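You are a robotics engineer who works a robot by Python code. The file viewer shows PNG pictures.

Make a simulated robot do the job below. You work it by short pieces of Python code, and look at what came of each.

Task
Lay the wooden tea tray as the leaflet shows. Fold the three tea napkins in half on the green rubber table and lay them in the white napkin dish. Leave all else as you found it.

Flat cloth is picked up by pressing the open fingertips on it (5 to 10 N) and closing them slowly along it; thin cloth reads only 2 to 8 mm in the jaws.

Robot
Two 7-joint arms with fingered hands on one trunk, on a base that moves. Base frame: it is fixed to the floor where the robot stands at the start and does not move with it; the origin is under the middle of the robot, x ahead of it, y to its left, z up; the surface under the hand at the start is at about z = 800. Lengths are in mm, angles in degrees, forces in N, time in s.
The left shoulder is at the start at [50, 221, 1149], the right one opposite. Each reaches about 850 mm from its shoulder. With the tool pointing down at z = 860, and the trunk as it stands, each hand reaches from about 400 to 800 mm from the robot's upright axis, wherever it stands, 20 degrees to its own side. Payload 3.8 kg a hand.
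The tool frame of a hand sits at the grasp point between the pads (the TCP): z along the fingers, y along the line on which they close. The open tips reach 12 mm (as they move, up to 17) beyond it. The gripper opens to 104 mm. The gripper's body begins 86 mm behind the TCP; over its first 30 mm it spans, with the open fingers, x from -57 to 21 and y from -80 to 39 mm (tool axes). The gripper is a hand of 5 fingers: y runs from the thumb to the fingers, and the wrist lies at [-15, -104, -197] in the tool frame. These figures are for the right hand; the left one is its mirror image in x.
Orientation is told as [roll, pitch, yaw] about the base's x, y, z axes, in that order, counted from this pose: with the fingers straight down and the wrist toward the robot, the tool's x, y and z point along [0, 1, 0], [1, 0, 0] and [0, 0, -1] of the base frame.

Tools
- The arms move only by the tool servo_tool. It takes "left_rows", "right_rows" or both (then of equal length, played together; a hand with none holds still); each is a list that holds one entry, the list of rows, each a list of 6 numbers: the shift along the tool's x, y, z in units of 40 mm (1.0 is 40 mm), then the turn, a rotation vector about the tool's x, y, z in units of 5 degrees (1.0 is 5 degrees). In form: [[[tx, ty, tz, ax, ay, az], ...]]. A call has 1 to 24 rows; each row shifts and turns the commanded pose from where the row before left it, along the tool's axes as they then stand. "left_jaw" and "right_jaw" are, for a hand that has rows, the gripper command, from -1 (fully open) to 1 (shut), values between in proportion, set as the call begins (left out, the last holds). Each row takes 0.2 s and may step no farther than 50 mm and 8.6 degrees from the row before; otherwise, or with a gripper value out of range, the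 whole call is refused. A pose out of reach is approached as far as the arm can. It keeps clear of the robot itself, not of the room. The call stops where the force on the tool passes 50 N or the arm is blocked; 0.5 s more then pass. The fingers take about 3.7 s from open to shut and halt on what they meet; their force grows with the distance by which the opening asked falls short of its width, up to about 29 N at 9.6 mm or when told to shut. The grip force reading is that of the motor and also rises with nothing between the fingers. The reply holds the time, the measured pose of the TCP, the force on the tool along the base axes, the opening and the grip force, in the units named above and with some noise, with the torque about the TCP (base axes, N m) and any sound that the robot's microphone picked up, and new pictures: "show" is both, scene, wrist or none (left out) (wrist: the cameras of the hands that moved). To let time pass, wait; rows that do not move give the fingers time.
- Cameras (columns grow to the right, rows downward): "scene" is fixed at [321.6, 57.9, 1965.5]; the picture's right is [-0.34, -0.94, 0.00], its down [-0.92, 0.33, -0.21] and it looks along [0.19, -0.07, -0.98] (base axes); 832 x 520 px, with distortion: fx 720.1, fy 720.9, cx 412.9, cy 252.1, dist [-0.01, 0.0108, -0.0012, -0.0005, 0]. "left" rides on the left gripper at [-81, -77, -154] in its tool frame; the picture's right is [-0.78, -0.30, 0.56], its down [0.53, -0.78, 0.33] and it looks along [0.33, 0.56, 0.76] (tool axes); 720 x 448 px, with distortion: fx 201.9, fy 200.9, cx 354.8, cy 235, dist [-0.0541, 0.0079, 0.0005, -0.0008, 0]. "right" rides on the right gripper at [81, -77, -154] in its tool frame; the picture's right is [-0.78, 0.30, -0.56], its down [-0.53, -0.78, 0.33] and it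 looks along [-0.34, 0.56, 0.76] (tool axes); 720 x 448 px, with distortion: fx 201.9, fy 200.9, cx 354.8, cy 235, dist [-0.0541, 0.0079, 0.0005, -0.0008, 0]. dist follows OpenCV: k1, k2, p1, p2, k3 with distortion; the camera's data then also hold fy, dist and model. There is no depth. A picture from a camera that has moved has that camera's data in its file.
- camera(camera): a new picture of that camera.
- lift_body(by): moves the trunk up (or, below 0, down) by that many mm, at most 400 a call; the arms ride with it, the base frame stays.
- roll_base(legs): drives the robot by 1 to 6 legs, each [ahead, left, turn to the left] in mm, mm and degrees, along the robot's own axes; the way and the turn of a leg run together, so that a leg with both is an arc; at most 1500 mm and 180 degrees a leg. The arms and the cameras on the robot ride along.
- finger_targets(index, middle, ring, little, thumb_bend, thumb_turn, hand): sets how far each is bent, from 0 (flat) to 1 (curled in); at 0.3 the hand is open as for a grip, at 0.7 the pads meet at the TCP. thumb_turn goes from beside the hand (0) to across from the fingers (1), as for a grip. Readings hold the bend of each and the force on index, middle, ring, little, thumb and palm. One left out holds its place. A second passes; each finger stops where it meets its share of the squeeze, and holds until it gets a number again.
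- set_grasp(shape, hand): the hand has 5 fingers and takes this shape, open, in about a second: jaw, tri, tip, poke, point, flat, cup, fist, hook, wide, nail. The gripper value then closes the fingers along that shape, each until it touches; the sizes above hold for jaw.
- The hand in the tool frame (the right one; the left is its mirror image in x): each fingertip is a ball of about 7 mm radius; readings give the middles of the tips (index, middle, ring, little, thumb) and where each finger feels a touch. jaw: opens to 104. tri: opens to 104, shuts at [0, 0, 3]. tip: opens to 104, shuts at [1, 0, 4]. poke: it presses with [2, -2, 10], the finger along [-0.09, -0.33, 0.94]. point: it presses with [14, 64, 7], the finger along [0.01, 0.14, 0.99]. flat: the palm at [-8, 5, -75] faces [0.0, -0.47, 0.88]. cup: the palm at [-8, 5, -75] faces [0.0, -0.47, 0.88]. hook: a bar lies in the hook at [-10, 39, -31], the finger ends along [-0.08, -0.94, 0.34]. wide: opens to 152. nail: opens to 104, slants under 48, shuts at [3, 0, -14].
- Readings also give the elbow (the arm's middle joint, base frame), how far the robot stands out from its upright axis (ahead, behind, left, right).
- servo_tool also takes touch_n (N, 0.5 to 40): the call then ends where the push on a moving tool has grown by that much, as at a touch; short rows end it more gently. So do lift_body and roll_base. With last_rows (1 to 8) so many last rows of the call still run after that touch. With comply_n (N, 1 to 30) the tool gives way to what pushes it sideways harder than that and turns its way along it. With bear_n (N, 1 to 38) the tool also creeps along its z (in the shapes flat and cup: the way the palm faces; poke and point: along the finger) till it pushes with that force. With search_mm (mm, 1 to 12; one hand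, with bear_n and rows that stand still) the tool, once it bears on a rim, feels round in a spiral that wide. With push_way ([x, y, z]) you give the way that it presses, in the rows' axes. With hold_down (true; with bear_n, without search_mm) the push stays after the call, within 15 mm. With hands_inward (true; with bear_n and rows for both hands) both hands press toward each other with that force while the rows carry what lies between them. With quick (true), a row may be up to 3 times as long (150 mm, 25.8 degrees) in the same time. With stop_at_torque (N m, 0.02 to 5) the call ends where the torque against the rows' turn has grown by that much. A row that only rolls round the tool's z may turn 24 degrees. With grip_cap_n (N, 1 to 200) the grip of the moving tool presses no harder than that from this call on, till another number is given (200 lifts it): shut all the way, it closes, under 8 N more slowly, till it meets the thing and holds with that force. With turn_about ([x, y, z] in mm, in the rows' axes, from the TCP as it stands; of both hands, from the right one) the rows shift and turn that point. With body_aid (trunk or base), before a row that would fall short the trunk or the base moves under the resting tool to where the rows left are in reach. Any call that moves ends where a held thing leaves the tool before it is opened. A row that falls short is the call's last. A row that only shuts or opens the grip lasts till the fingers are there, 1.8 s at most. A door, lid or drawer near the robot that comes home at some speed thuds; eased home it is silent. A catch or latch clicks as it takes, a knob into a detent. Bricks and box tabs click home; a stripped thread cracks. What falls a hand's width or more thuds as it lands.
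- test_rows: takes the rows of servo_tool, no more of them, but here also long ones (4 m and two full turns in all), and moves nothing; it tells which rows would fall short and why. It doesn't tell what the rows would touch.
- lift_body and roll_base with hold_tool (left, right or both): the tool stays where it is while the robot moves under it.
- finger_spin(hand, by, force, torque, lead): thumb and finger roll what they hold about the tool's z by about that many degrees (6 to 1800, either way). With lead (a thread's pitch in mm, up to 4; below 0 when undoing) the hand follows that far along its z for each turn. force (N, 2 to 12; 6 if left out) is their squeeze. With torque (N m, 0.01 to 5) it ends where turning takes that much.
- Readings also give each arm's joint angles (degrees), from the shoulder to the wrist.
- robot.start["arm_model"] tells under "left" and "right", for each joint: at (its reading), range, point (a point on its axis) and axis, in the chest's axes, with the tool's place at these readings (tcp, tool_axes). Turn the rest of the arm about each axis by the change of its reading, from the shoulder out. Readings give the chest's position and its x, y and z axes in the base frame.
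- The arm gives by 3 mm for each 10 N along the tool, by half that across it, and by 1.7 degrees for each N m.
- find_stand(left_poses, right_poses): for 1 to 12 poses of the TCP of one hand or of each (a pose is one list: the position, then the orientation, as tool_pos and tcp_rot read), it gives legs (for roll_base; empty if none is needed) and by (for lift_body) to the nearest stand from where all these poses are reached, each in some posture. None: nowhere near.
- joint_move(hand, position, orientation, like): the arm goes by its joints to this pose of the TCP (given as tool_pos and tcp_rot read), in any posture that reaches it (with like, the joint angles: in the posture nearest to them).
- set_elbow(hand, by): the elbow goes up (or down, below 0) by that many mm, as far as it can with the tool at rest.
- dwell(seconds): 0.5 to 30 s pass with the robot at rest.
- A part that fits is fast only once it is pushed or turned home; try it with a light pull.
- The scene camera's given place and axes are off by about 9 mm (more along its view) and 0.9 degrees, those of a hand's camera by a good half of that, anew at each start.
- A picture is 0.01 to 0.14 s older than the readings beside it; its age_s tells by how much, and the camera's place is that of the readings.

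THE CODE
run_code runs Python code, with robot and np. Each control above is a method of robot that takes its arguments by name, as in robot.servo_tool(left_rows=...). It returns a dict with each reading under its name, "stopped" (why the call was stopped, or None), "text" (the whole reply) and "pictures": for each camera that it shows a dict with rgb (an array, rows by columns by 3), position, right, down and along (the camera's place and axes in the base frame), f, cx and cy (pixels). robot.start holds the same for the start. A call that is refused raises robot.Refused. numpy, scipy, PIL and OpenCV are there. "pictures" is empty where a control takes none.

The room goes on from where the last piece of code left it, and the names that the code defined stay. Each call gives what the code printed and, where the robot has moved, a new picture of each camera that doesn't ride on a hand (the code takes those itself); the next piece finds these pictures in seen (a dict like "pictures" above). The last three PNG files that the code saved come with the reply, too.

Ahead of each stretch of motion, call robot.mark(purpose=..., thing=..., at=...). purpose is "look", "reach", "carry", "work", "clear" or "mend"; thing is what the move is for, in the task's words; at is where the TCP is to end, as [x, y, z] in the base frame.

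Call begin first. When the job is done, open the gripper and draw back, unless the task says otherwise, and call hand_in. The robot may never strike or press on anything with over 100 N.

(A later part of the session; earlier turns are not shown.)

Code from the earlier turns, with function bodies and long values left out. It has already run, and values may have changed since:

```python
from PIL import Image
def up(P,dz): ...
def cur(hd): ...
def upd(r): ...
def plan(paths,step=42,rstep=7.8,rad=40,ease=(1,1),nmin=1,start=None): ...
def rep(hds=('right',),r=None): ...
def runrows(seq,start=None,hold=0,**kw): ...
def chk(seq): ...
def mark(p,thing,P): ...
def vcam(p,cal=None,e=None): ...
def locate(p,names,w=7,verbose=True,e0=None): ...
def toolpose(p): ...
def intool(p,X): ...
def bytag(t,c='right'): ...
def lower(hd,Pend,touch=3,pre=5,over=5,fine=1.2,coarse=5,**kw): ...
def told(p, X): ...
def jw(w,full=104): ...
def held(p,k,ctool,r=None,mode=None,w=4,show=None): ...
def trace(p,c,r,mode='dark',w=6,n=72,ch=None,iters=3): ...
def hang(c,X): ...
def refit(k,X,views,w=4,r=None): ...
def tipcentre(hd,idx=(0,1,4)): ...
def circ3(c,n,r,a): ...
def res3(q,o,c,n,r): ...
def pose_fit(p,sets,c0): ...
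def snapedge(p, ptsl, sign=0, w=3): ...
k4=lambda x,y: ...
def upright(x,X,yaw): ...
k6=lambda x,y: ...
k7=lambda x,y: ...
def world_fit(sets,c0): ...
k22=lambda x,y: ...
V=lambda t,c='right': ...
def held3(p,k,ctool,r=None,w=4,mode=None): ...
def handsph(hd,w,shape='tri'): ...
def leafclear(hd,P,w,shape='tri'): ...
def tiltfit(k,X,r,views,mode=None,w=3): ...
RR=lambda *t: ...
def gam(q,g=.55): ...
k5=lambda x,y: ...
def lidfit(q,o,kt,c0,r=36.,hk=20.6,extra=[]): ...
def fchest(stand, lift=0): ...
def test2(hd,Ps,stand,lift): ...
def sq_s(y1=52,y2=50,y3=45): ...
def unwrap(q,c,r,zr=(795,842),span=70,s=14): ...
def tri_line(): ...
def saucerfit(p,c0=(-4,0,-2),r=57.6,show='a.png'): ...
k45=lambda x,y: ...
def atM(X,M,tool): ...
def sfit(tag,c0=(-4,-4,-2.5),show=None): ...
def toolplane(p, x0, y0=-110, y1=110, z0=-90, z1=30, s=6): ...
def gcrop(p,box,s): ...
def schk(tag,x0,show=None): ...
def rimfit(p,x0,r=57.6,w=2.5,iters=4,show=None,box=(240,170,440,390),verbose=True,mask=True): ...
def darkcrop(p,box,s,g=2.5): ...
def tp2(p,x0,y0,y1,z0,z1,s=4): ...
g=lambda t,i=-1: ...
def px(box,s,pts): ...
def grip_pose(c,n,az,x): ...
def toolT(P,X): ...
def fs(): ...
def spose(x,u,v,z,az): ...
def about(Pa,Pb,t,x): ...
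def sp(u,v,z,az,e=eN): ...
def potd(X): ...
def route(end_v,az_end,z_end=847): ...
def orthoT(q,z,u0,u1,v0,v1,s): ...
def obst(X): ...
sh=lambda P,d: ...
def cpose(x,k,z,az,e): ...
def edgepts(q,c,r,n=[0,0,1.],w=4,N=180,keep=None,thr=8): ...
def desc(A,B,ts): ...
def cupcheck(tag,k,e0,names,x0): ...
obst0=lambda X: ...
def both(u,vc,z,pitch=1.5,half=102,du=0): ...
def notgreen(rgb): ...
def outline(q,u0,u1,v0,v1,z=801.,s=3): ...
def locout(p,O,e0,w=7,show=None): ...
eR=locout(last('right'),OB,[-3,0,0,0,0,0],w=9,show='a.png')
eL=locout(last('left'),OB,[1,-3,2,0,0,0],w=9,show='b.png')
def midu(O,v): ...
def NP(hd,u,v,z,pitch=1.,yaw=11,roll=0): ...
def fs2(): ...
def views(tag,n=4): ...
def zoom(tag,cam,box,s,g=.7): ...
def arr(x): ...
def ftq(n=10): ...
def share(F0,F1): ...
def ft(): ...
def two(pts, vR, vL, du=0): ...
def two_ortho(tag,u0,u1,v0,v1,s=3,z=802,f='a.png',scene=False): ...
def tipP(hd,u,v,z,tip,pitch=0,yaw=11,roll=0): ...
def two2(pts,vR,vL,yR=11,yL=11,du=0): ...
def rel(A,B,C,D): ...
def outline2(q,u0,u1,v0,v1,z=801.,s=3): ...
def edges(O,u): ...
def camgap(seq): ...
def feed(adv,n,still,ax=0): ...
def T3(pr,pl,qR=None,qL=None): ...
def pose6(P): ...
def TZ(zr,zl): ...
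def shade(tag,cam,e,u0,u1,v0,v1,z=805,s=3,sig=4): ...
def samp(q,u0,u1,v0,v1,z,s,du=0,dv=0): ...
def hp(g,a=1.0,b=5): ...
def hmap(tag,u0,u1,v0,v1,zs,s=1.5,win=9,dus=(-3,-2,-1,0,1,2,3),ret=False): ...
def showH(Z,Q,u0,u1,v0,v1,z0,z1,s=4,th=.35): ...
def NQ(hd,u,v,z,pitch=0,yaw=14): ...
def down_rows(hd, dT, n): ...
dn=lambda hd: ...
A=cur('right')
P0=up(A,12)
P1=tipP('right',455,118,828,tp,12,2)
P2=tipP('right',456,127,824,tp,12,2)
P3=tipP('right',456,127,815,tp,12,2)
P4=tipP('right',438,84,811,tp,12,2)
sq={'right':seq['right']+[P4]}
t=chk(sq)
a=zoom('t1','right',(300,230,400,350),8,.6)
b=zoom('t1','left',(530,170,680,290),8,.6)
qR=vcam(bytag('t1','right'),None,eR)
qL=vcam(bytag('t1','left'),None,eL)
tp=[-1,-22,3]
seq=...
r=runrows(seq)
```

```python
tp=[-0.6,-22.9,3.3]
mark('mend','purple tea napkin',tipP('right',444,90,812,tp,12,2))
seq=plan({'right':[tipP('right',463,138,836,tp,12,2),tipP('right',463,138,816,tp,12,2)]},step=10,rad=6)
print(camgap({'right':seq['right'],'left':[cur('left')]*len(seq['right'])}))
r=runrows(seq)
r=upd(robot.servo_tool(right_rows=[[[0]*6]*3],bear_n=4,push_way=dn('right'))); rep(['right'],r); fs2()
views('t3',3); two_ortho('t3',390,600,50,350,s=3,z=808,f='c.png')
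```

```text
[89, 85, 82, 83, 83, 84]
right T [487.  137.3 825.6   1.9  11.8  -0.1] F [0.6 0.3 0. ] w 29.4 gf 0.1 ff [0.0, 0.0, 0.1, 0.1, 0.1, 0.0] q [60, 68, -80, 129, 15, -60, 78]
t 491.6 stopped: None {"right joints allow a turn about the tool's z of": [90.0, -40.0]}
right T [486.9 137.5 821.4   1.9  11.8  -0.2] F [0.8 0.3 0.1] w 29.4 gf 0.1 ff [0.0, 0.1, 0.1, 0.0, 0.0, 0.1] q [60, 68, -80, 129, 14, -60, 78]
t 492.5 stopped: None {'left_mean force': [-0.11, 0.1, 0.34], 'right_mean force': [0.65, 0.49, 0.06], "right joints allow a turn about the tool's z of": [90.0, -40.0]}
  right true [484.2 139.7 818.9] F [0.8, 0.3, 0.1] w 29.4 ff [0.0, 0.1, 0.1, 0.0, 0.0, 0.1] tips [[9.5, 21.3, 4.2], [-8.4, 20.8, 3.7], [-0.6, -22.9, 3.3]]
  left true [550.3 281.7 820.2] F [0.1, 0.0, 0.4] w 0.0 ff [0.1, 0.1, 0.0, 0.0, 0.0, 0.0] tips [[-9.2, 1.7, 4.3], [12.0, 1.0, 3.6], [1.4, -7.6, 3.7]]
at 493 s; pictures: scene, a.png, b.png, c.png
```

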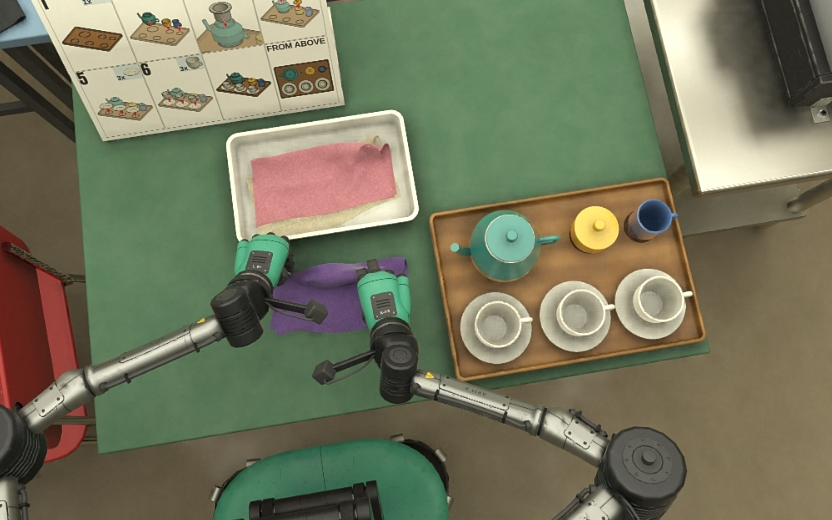

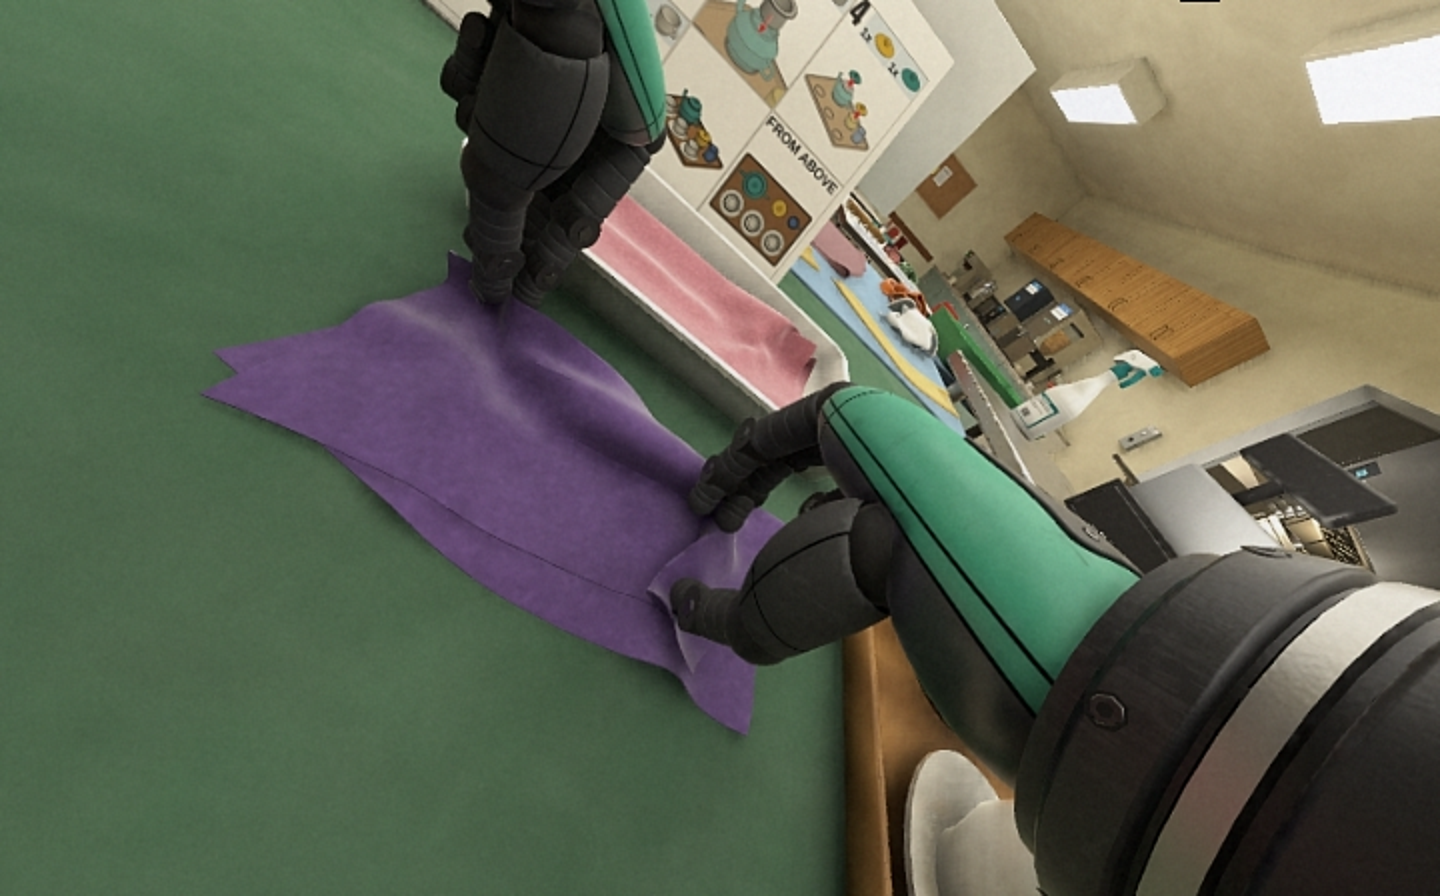

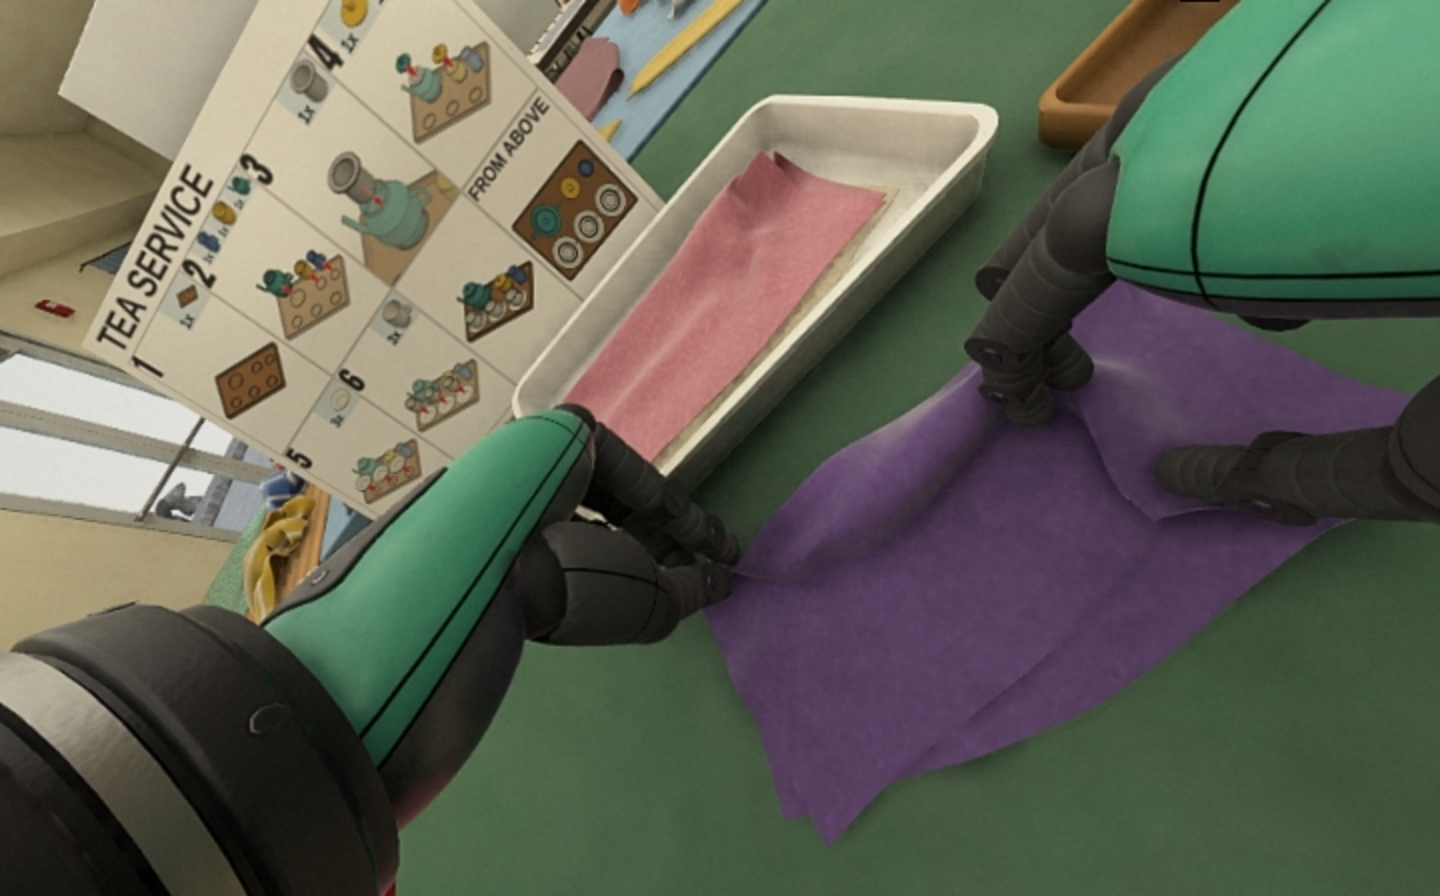

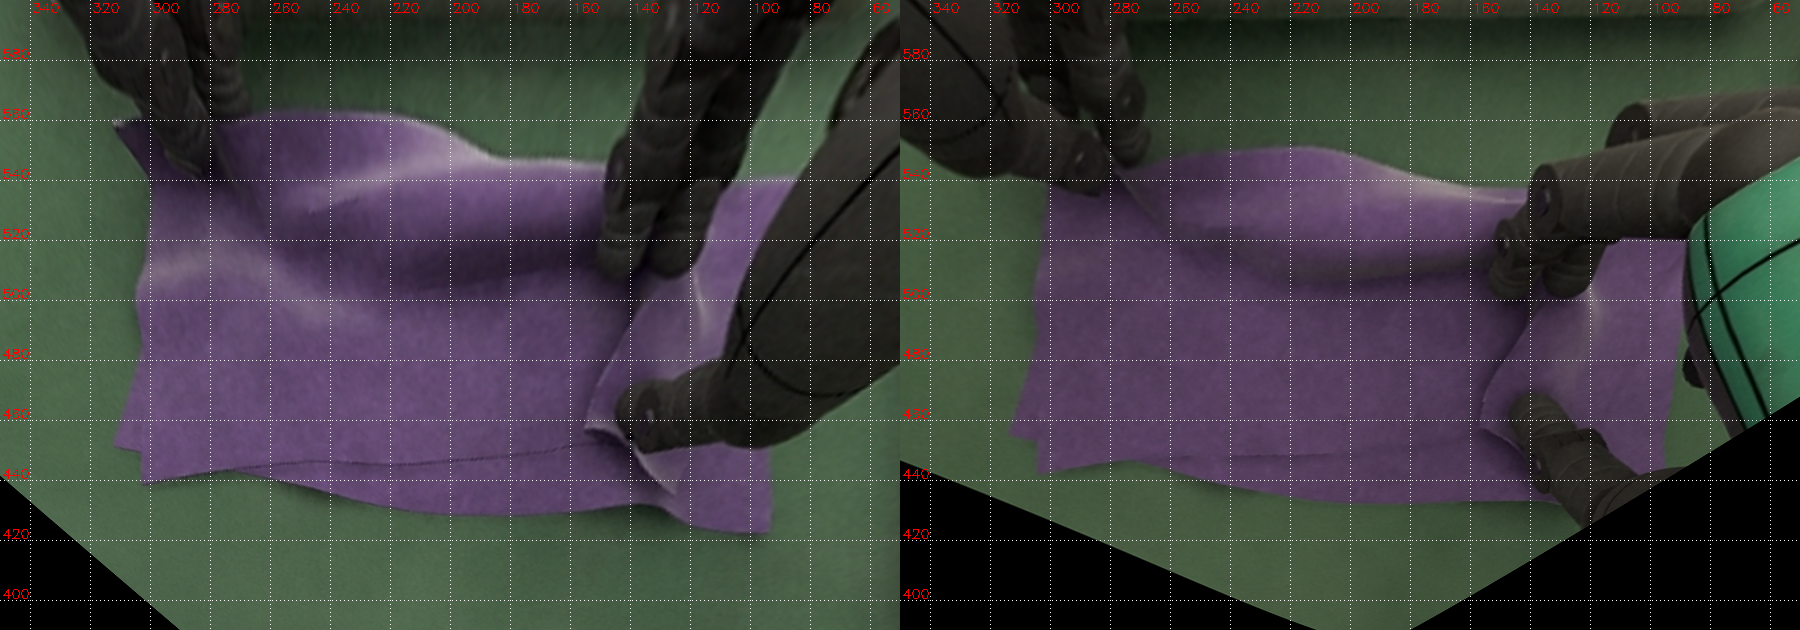

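```python
r=upd(robot.servo_tool(right_rows=[[[0]*6]*2+down_rows('right',(-25,-44,0),10)],bear_n=3.5,push_way=dn('right'))); rep(['right'],r); fs2()
views('t4',3); two_ortho('t4',390,600,50,350,s=3,z=805,f='c.png')
```

```text
right T [462.4  94.9 819.3   1.9  11.9  -0.1] F [2.  2.1 4.8] w 29.0 gf 0.1 ff [0.0, 0.1, 0.0, 0.0, 0.1, 0.2] q [57, 79, -80, 132, 13, -53, 79]
t 495.3 stopped: None {"right joints allow a turn about the tool's z of": [110.0, -30.0]}
  right true [459.7  97.1 816.8] F [2.0, 2.1, 4.8] w 29.0 ff [0.0, 0.1, 0.0, 0.0, 0.1, 0.2] tips [[9.5, 21.3, 4.2], [-8.4, 20.8, 3.7], [1.2, -21.7, 1.9]]
  left true [550.  282.  820.4] F [-0.3, -0.2, 0.4] w 0.0 ff [0.0, 0.1, 0.0, 0.0, 0.0, 0.0] tips [[-9.2, 1.7, 4.3], [12.0, 1.0, 3.6], [-0.2, -8.5, 3.8]]
at 495 s; pictures: scene, a.png, b.png, c.png
```

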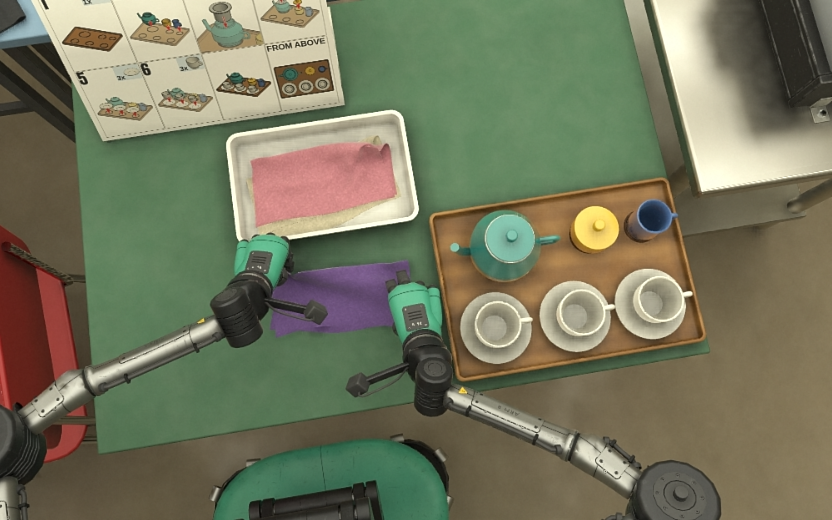

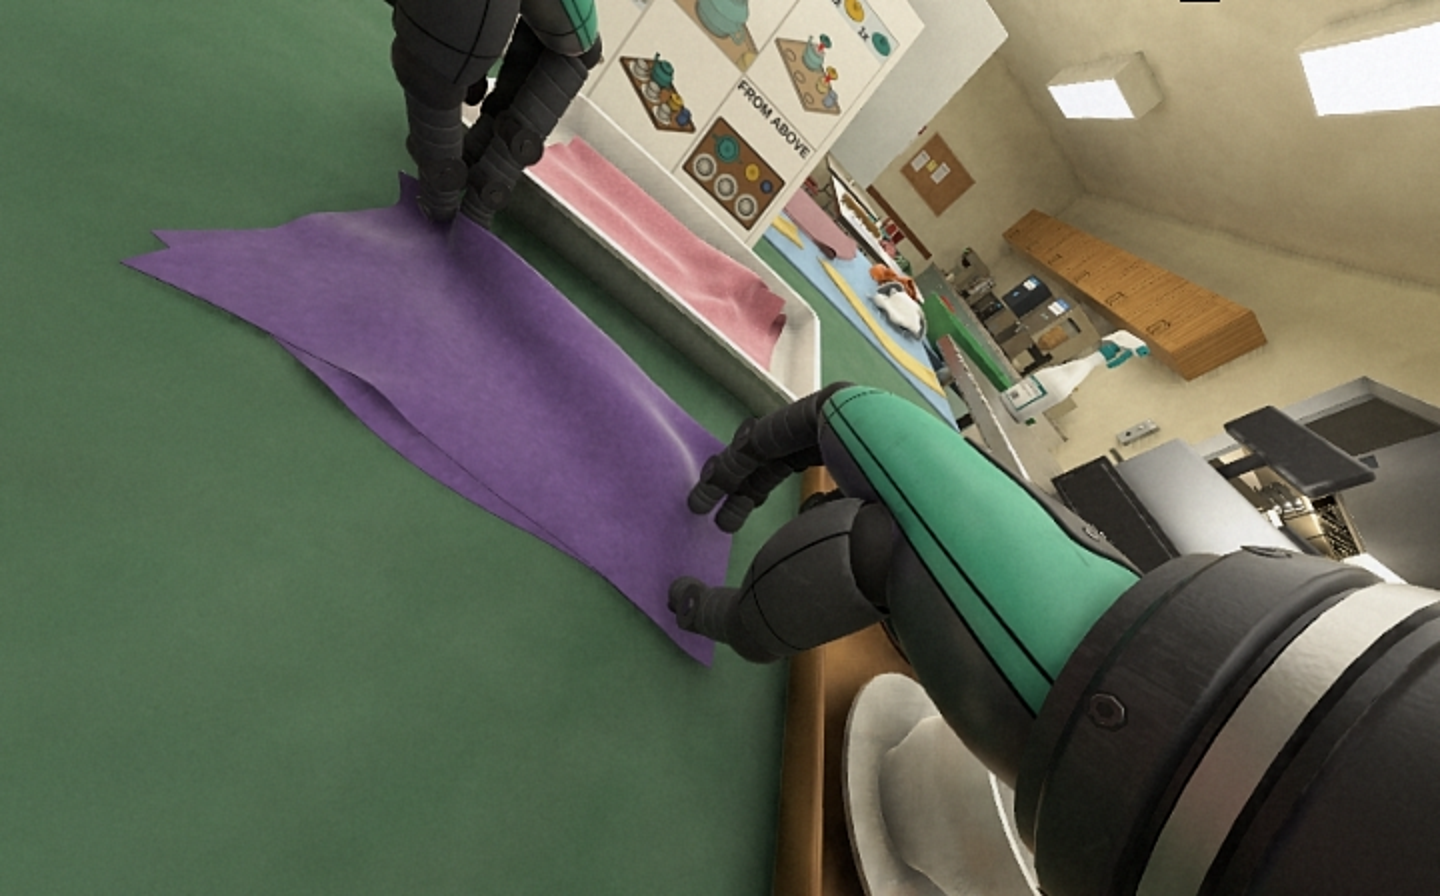

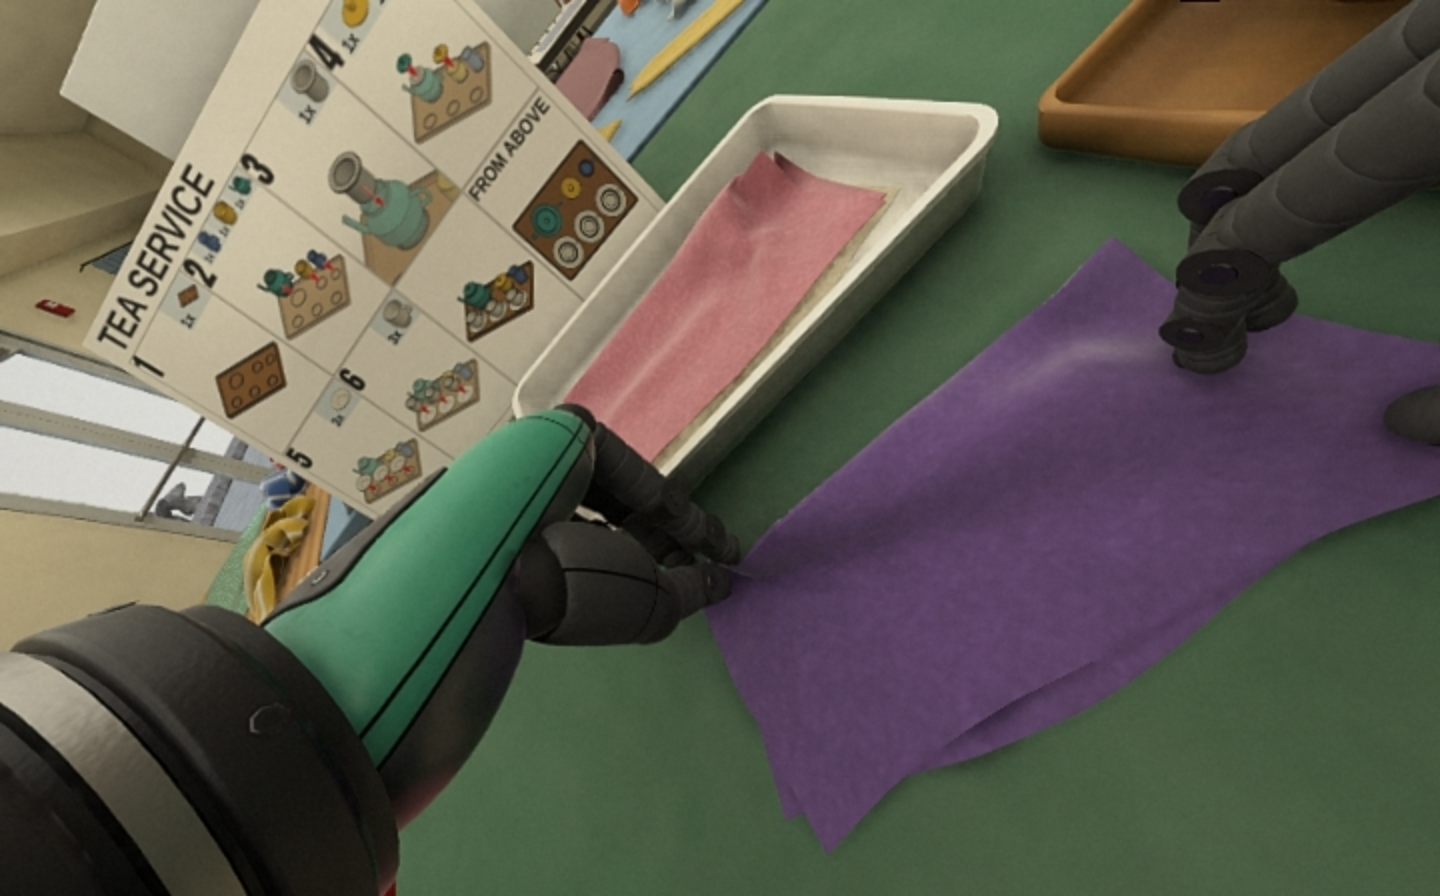

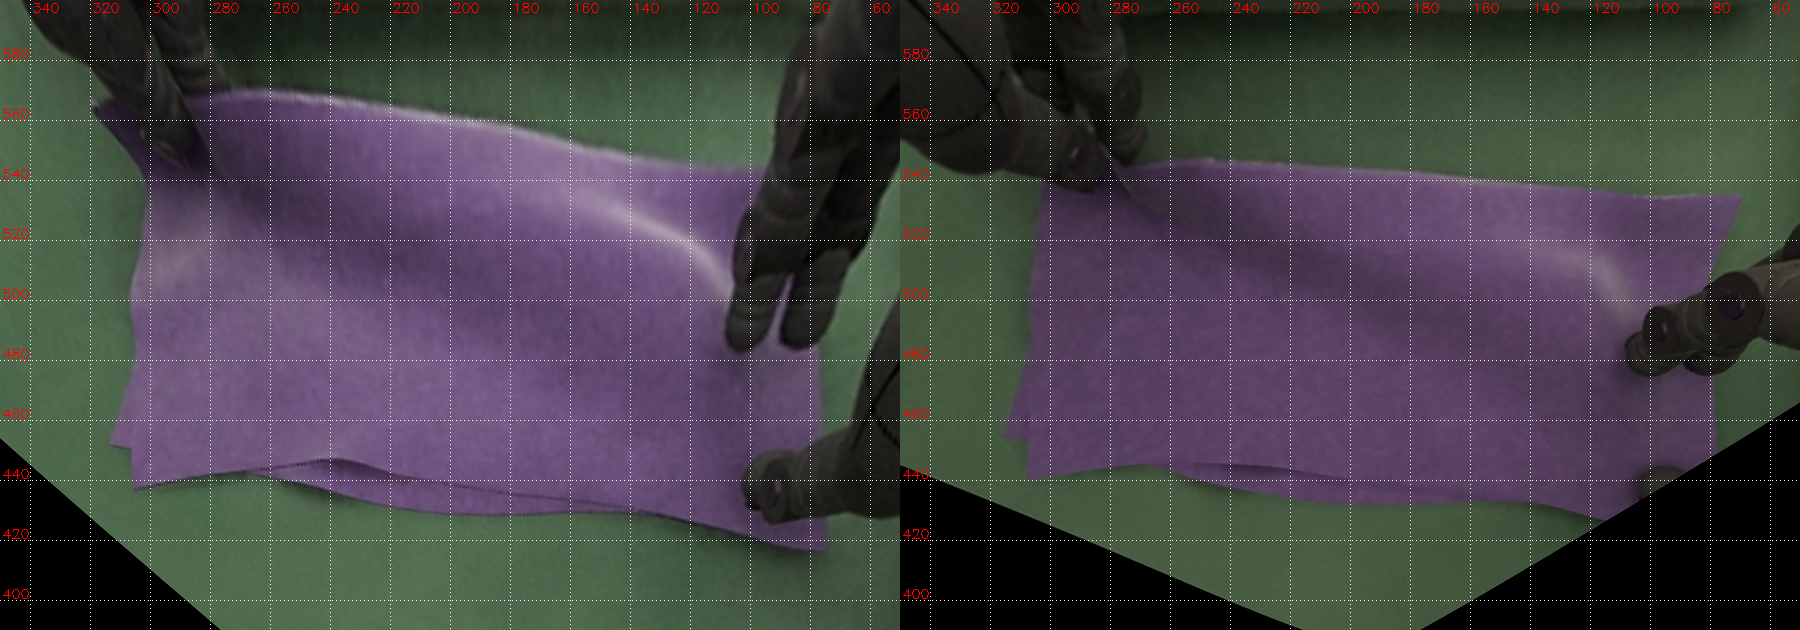

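```python
A=cur('right')
PG=NP('right',529.5,98,815,-2,yaw=7)
W={'right':[up(A,20),NP('right',490,97,844,6,yaw=4),NP('right',530,98,842,-2,yaw=7),NP('right',529.5,98,828,-2,yaw=7),PG]}
seq=plan(W,step=15,rad=14)
print(camgap({'right':seq['right'],'left':[cur('left')]*len(seq['right'])})); t=chk(seq); print(t); assert 'would fall short' not in t
mark('reach','purple tea napkin',PG)
s1={'right':seq['right']}
r=runrows(s1,right_jaw=jw(19)); fs2()
F0=ft()
views('t5',3); two_ortho('t5',390,600,50,350,s=3,z=808,f='c.png')
a=zoom('t5','right',(290,220,410,340),7,.6); b=zoom('t5','left',(470,90,620,210),7,.6)
Image.fromarray(np.hstack([a,b])).save('b.png')
```

```text
[118, 116, 103, 89, 76, 65, 59, 55, 54, 54]
every row is in reach
right T [532.2  94.4 815.6   6.9  -2.   -0.1] F [ 0.8  0.5 -0.1] w 20.3 gf 0.0 ff [0.0, 0.1, 0.0, 0.0, 0.0, 0.0] q [66, 65, -76, 111, 47, -55, 48]
t 497.8 stopped: None {"right joints allow a turn about the tool's z of": [140.0, -190.0]}
  right true [529.4  96.6 813.1] F [0.8, 0.5, -0.1] w 20.3 ff [0.0, 0.1, 0.0, 0.0, 0.0, 0.0] tips [[8.8, 16.2, 4.1], [-9.9, 16.4, 3.4], [-0.4, -16.5, 2.8]]
  left true [550.4 281.6 820.2] F [0.2, 0.1, 0.1] w 0.0 ff [0.1, 0.1, 0.0, 0.0, 0.0, 0.0] tips [[-9.2, 1.7, 4.3], [12.0, 1.0, 3.6], [1.2, -8.2, 3.7]]
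at 498 s; pictures: scene, a.png, c.png, b.png
```

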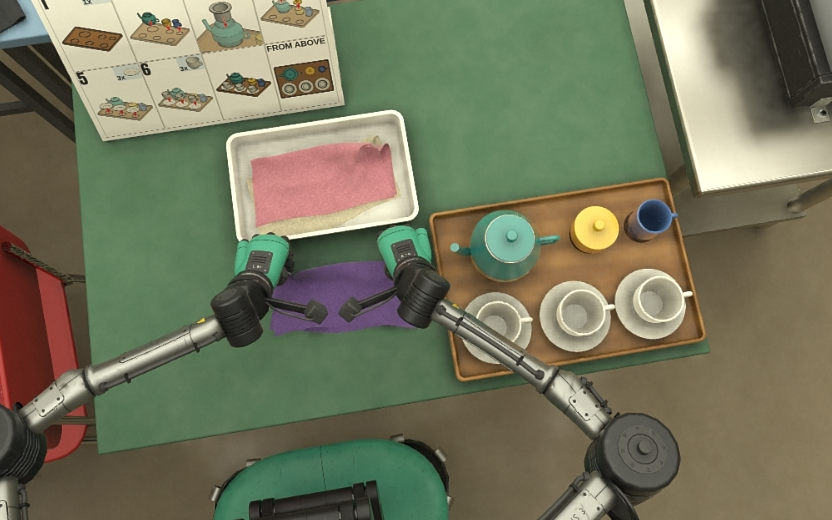

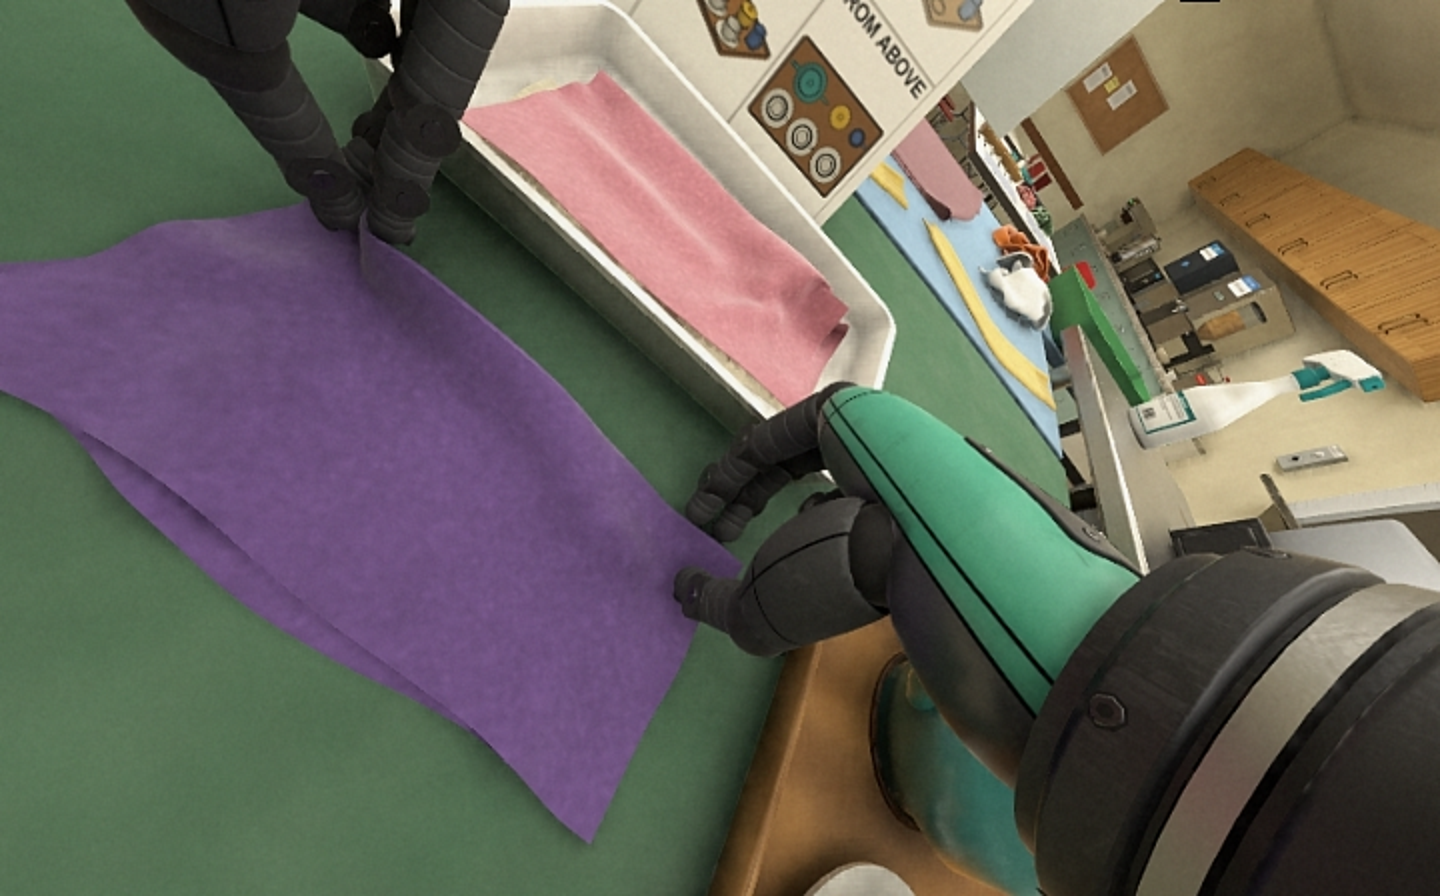

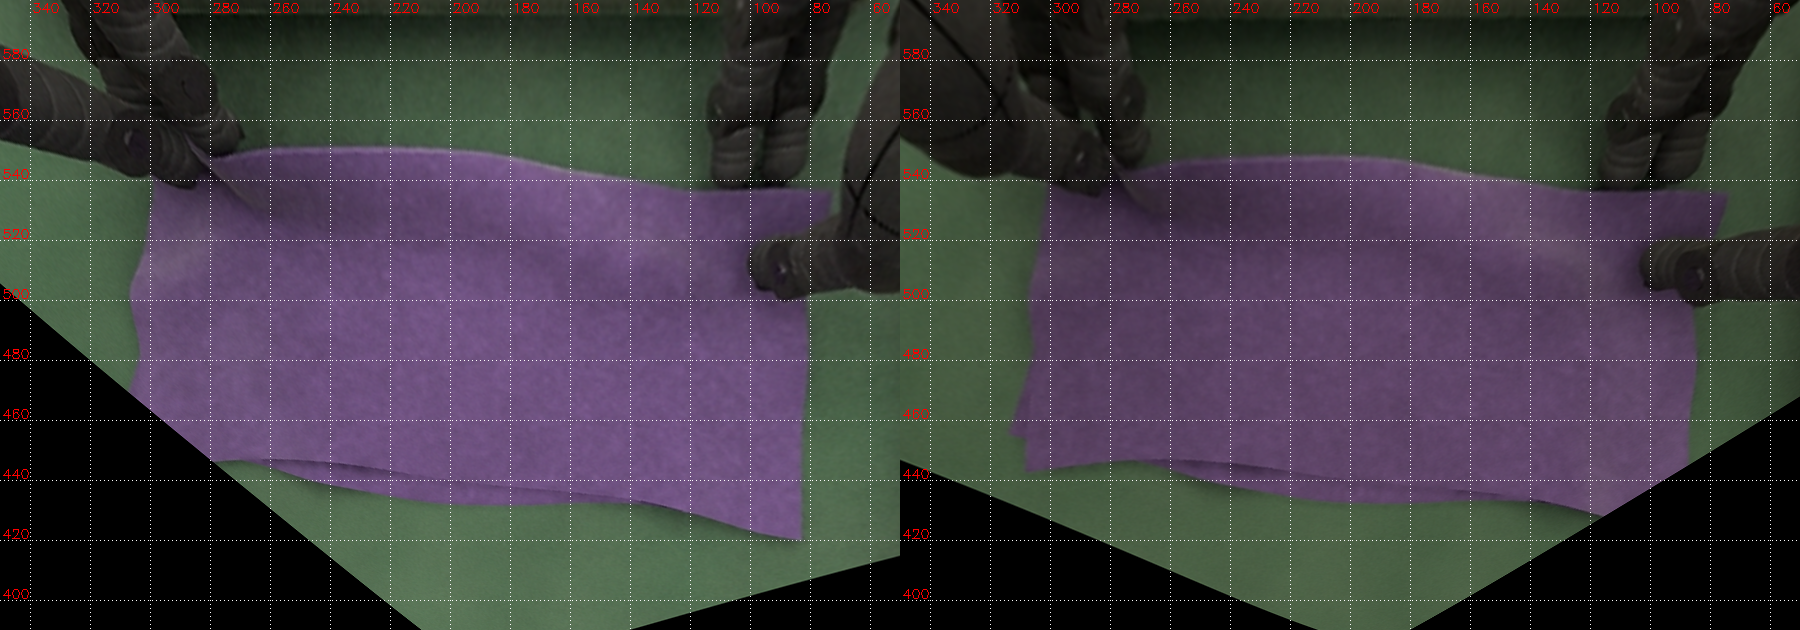

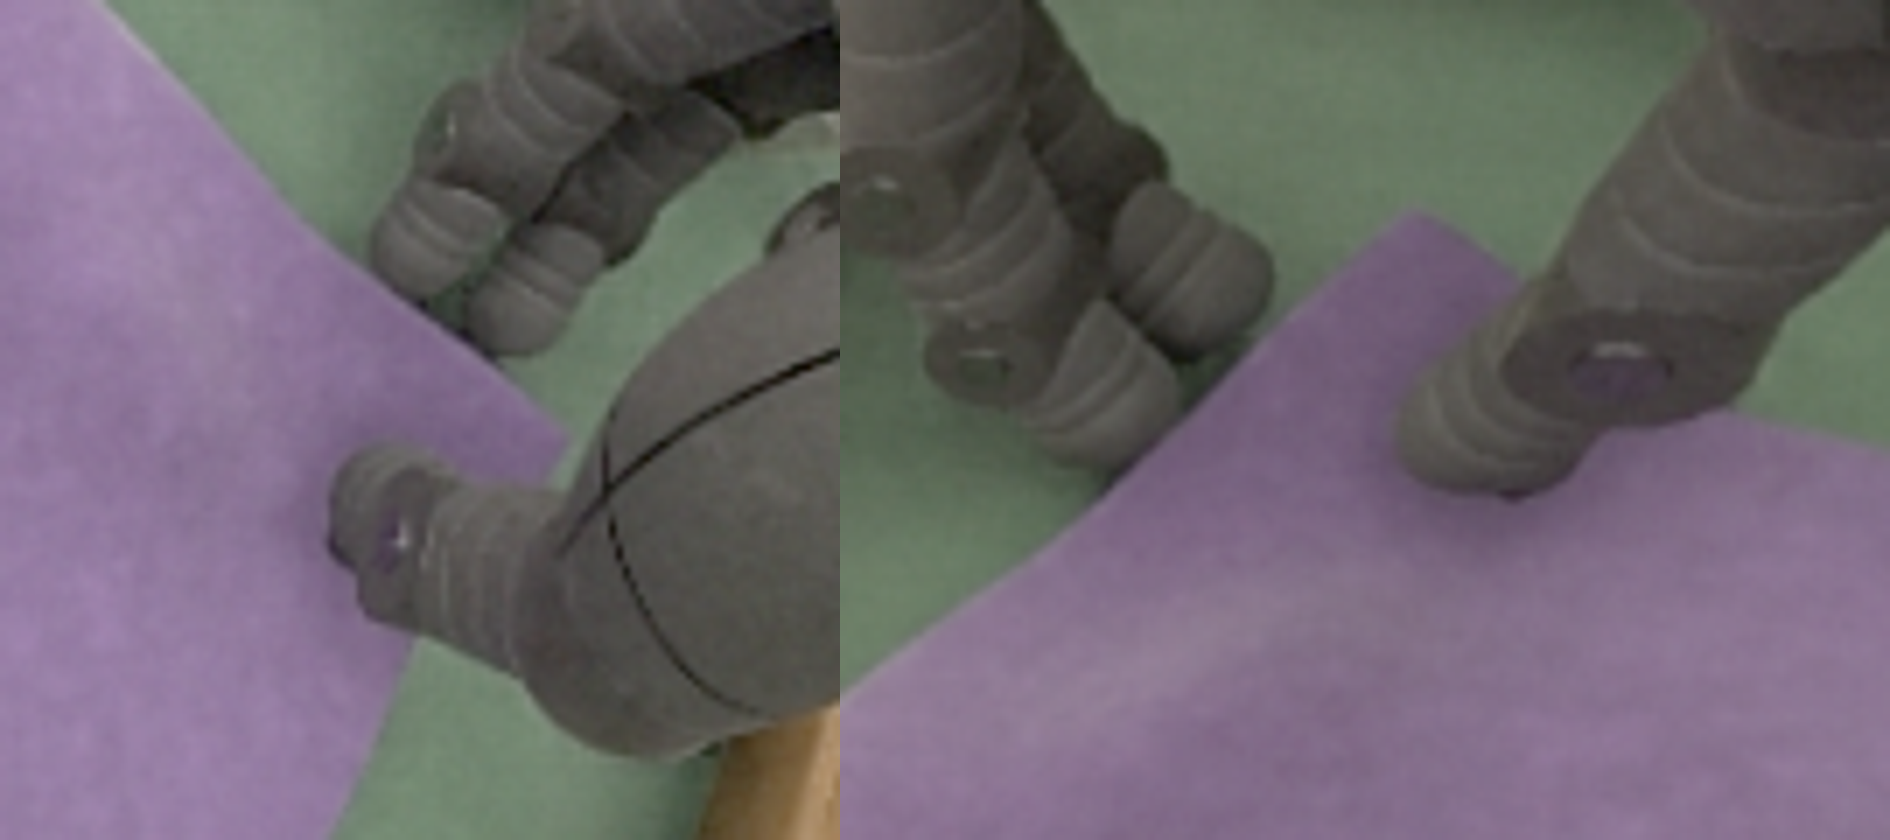

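```python
mark('reach','purple tea napkin',NP('right',532,100,811,-2,yaw=7))
r=upd(robot.servo_tool(right_rows=[[[0.075,0,0,0,0,0],[0]*6,[0]*6]],bear_n=4)); rep(['right'],r); share({'right':F0['right']},ft())
r=upd(robot.servo_tool(right_rows=feed(3,3,3),right_jaw=1,bear_n=4,grip_cap_n=12)); rep(['right'],r); fs2()
views('t6',3); two_ortho('t6',390,600,50,350,s=3,z=806,f='c.png')
a=zoom('t6','right',(290,220,410,340),7,.6); b=zoom('t6','left',(470,90,620,210),7,.6)
Image.fromarray(np.hstack([a,b])).save('b.png')
```

```text
right T [531.6  97.9 813.7   6.9  -1.9  -0.1] F [ 1.4 -0.1  3.7] w 20.4 gf 0.0 ff [2.8, 0.1, 0.1, 0.0, 0.0, 0.1] q [66, 65, -76, 111, 46, -55, 49]
t 498.5 stopped: None {'left_mean force': [0.05, 0.19, 0.06], 'right_mean force': [0.96, 0.27, 1.64], 'right_touch': [[8.8, 17.3, 11.7], None, None, None, None], "right joints allow a turn about the tool's z of": [140.0, -190.0]}
right F tool [-0.6  0.5 -3.8] contact x,y 9.9 8.7 T [531.6  97.9 813.7   6.9  -1.9  -0.1] tips [[8.8, 16.2, 4.1], [-9.9, 16.4, 3.4], [-0.4, -16.5, 2.8]]
right T [534.5  99.5 814.8   6.9  -1.9   0. ] F [-0.6  2.3  4.3] w 0.0 gf 12.3 ff [0.0, 0.0, 0.1, 0.1, 0.0, 0.0] q [66, 64, -76, 110, 46, -56, 49]
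t 500.3 stopped: None {'left_mean force': [0.08, 0.09, 0.07], 'right_mean force': [2.65, 0.72, 5.53], "right joints allow a turn about the tool's z of": [140.0, -190.0]}
  right true [531.8 101.7 812.3] F [-0.6, 2.3, 4.3] w 0.0 ff [0.0, 0.0, 0.1, 0.1, 0.0, 0.0] tips [[9.5, 5.0, 5.8], [-8.2, 4.7, 4.9], [-0.5, -8.3, 4.1]]
  left true [549.9 282.1 820.5] F [0.1, -0.3, 0.0] w 0.0 ff [0.0, 0.0, 0.0, 0.0, 0.0, 0.0] tips [[-9.2, 1.7, 4.3], [12.0, 1.0, 3.6], [-0.5, -7.6, 3.5]]
at 500 s; pictures: scene, a.png, c.png, b.png
```

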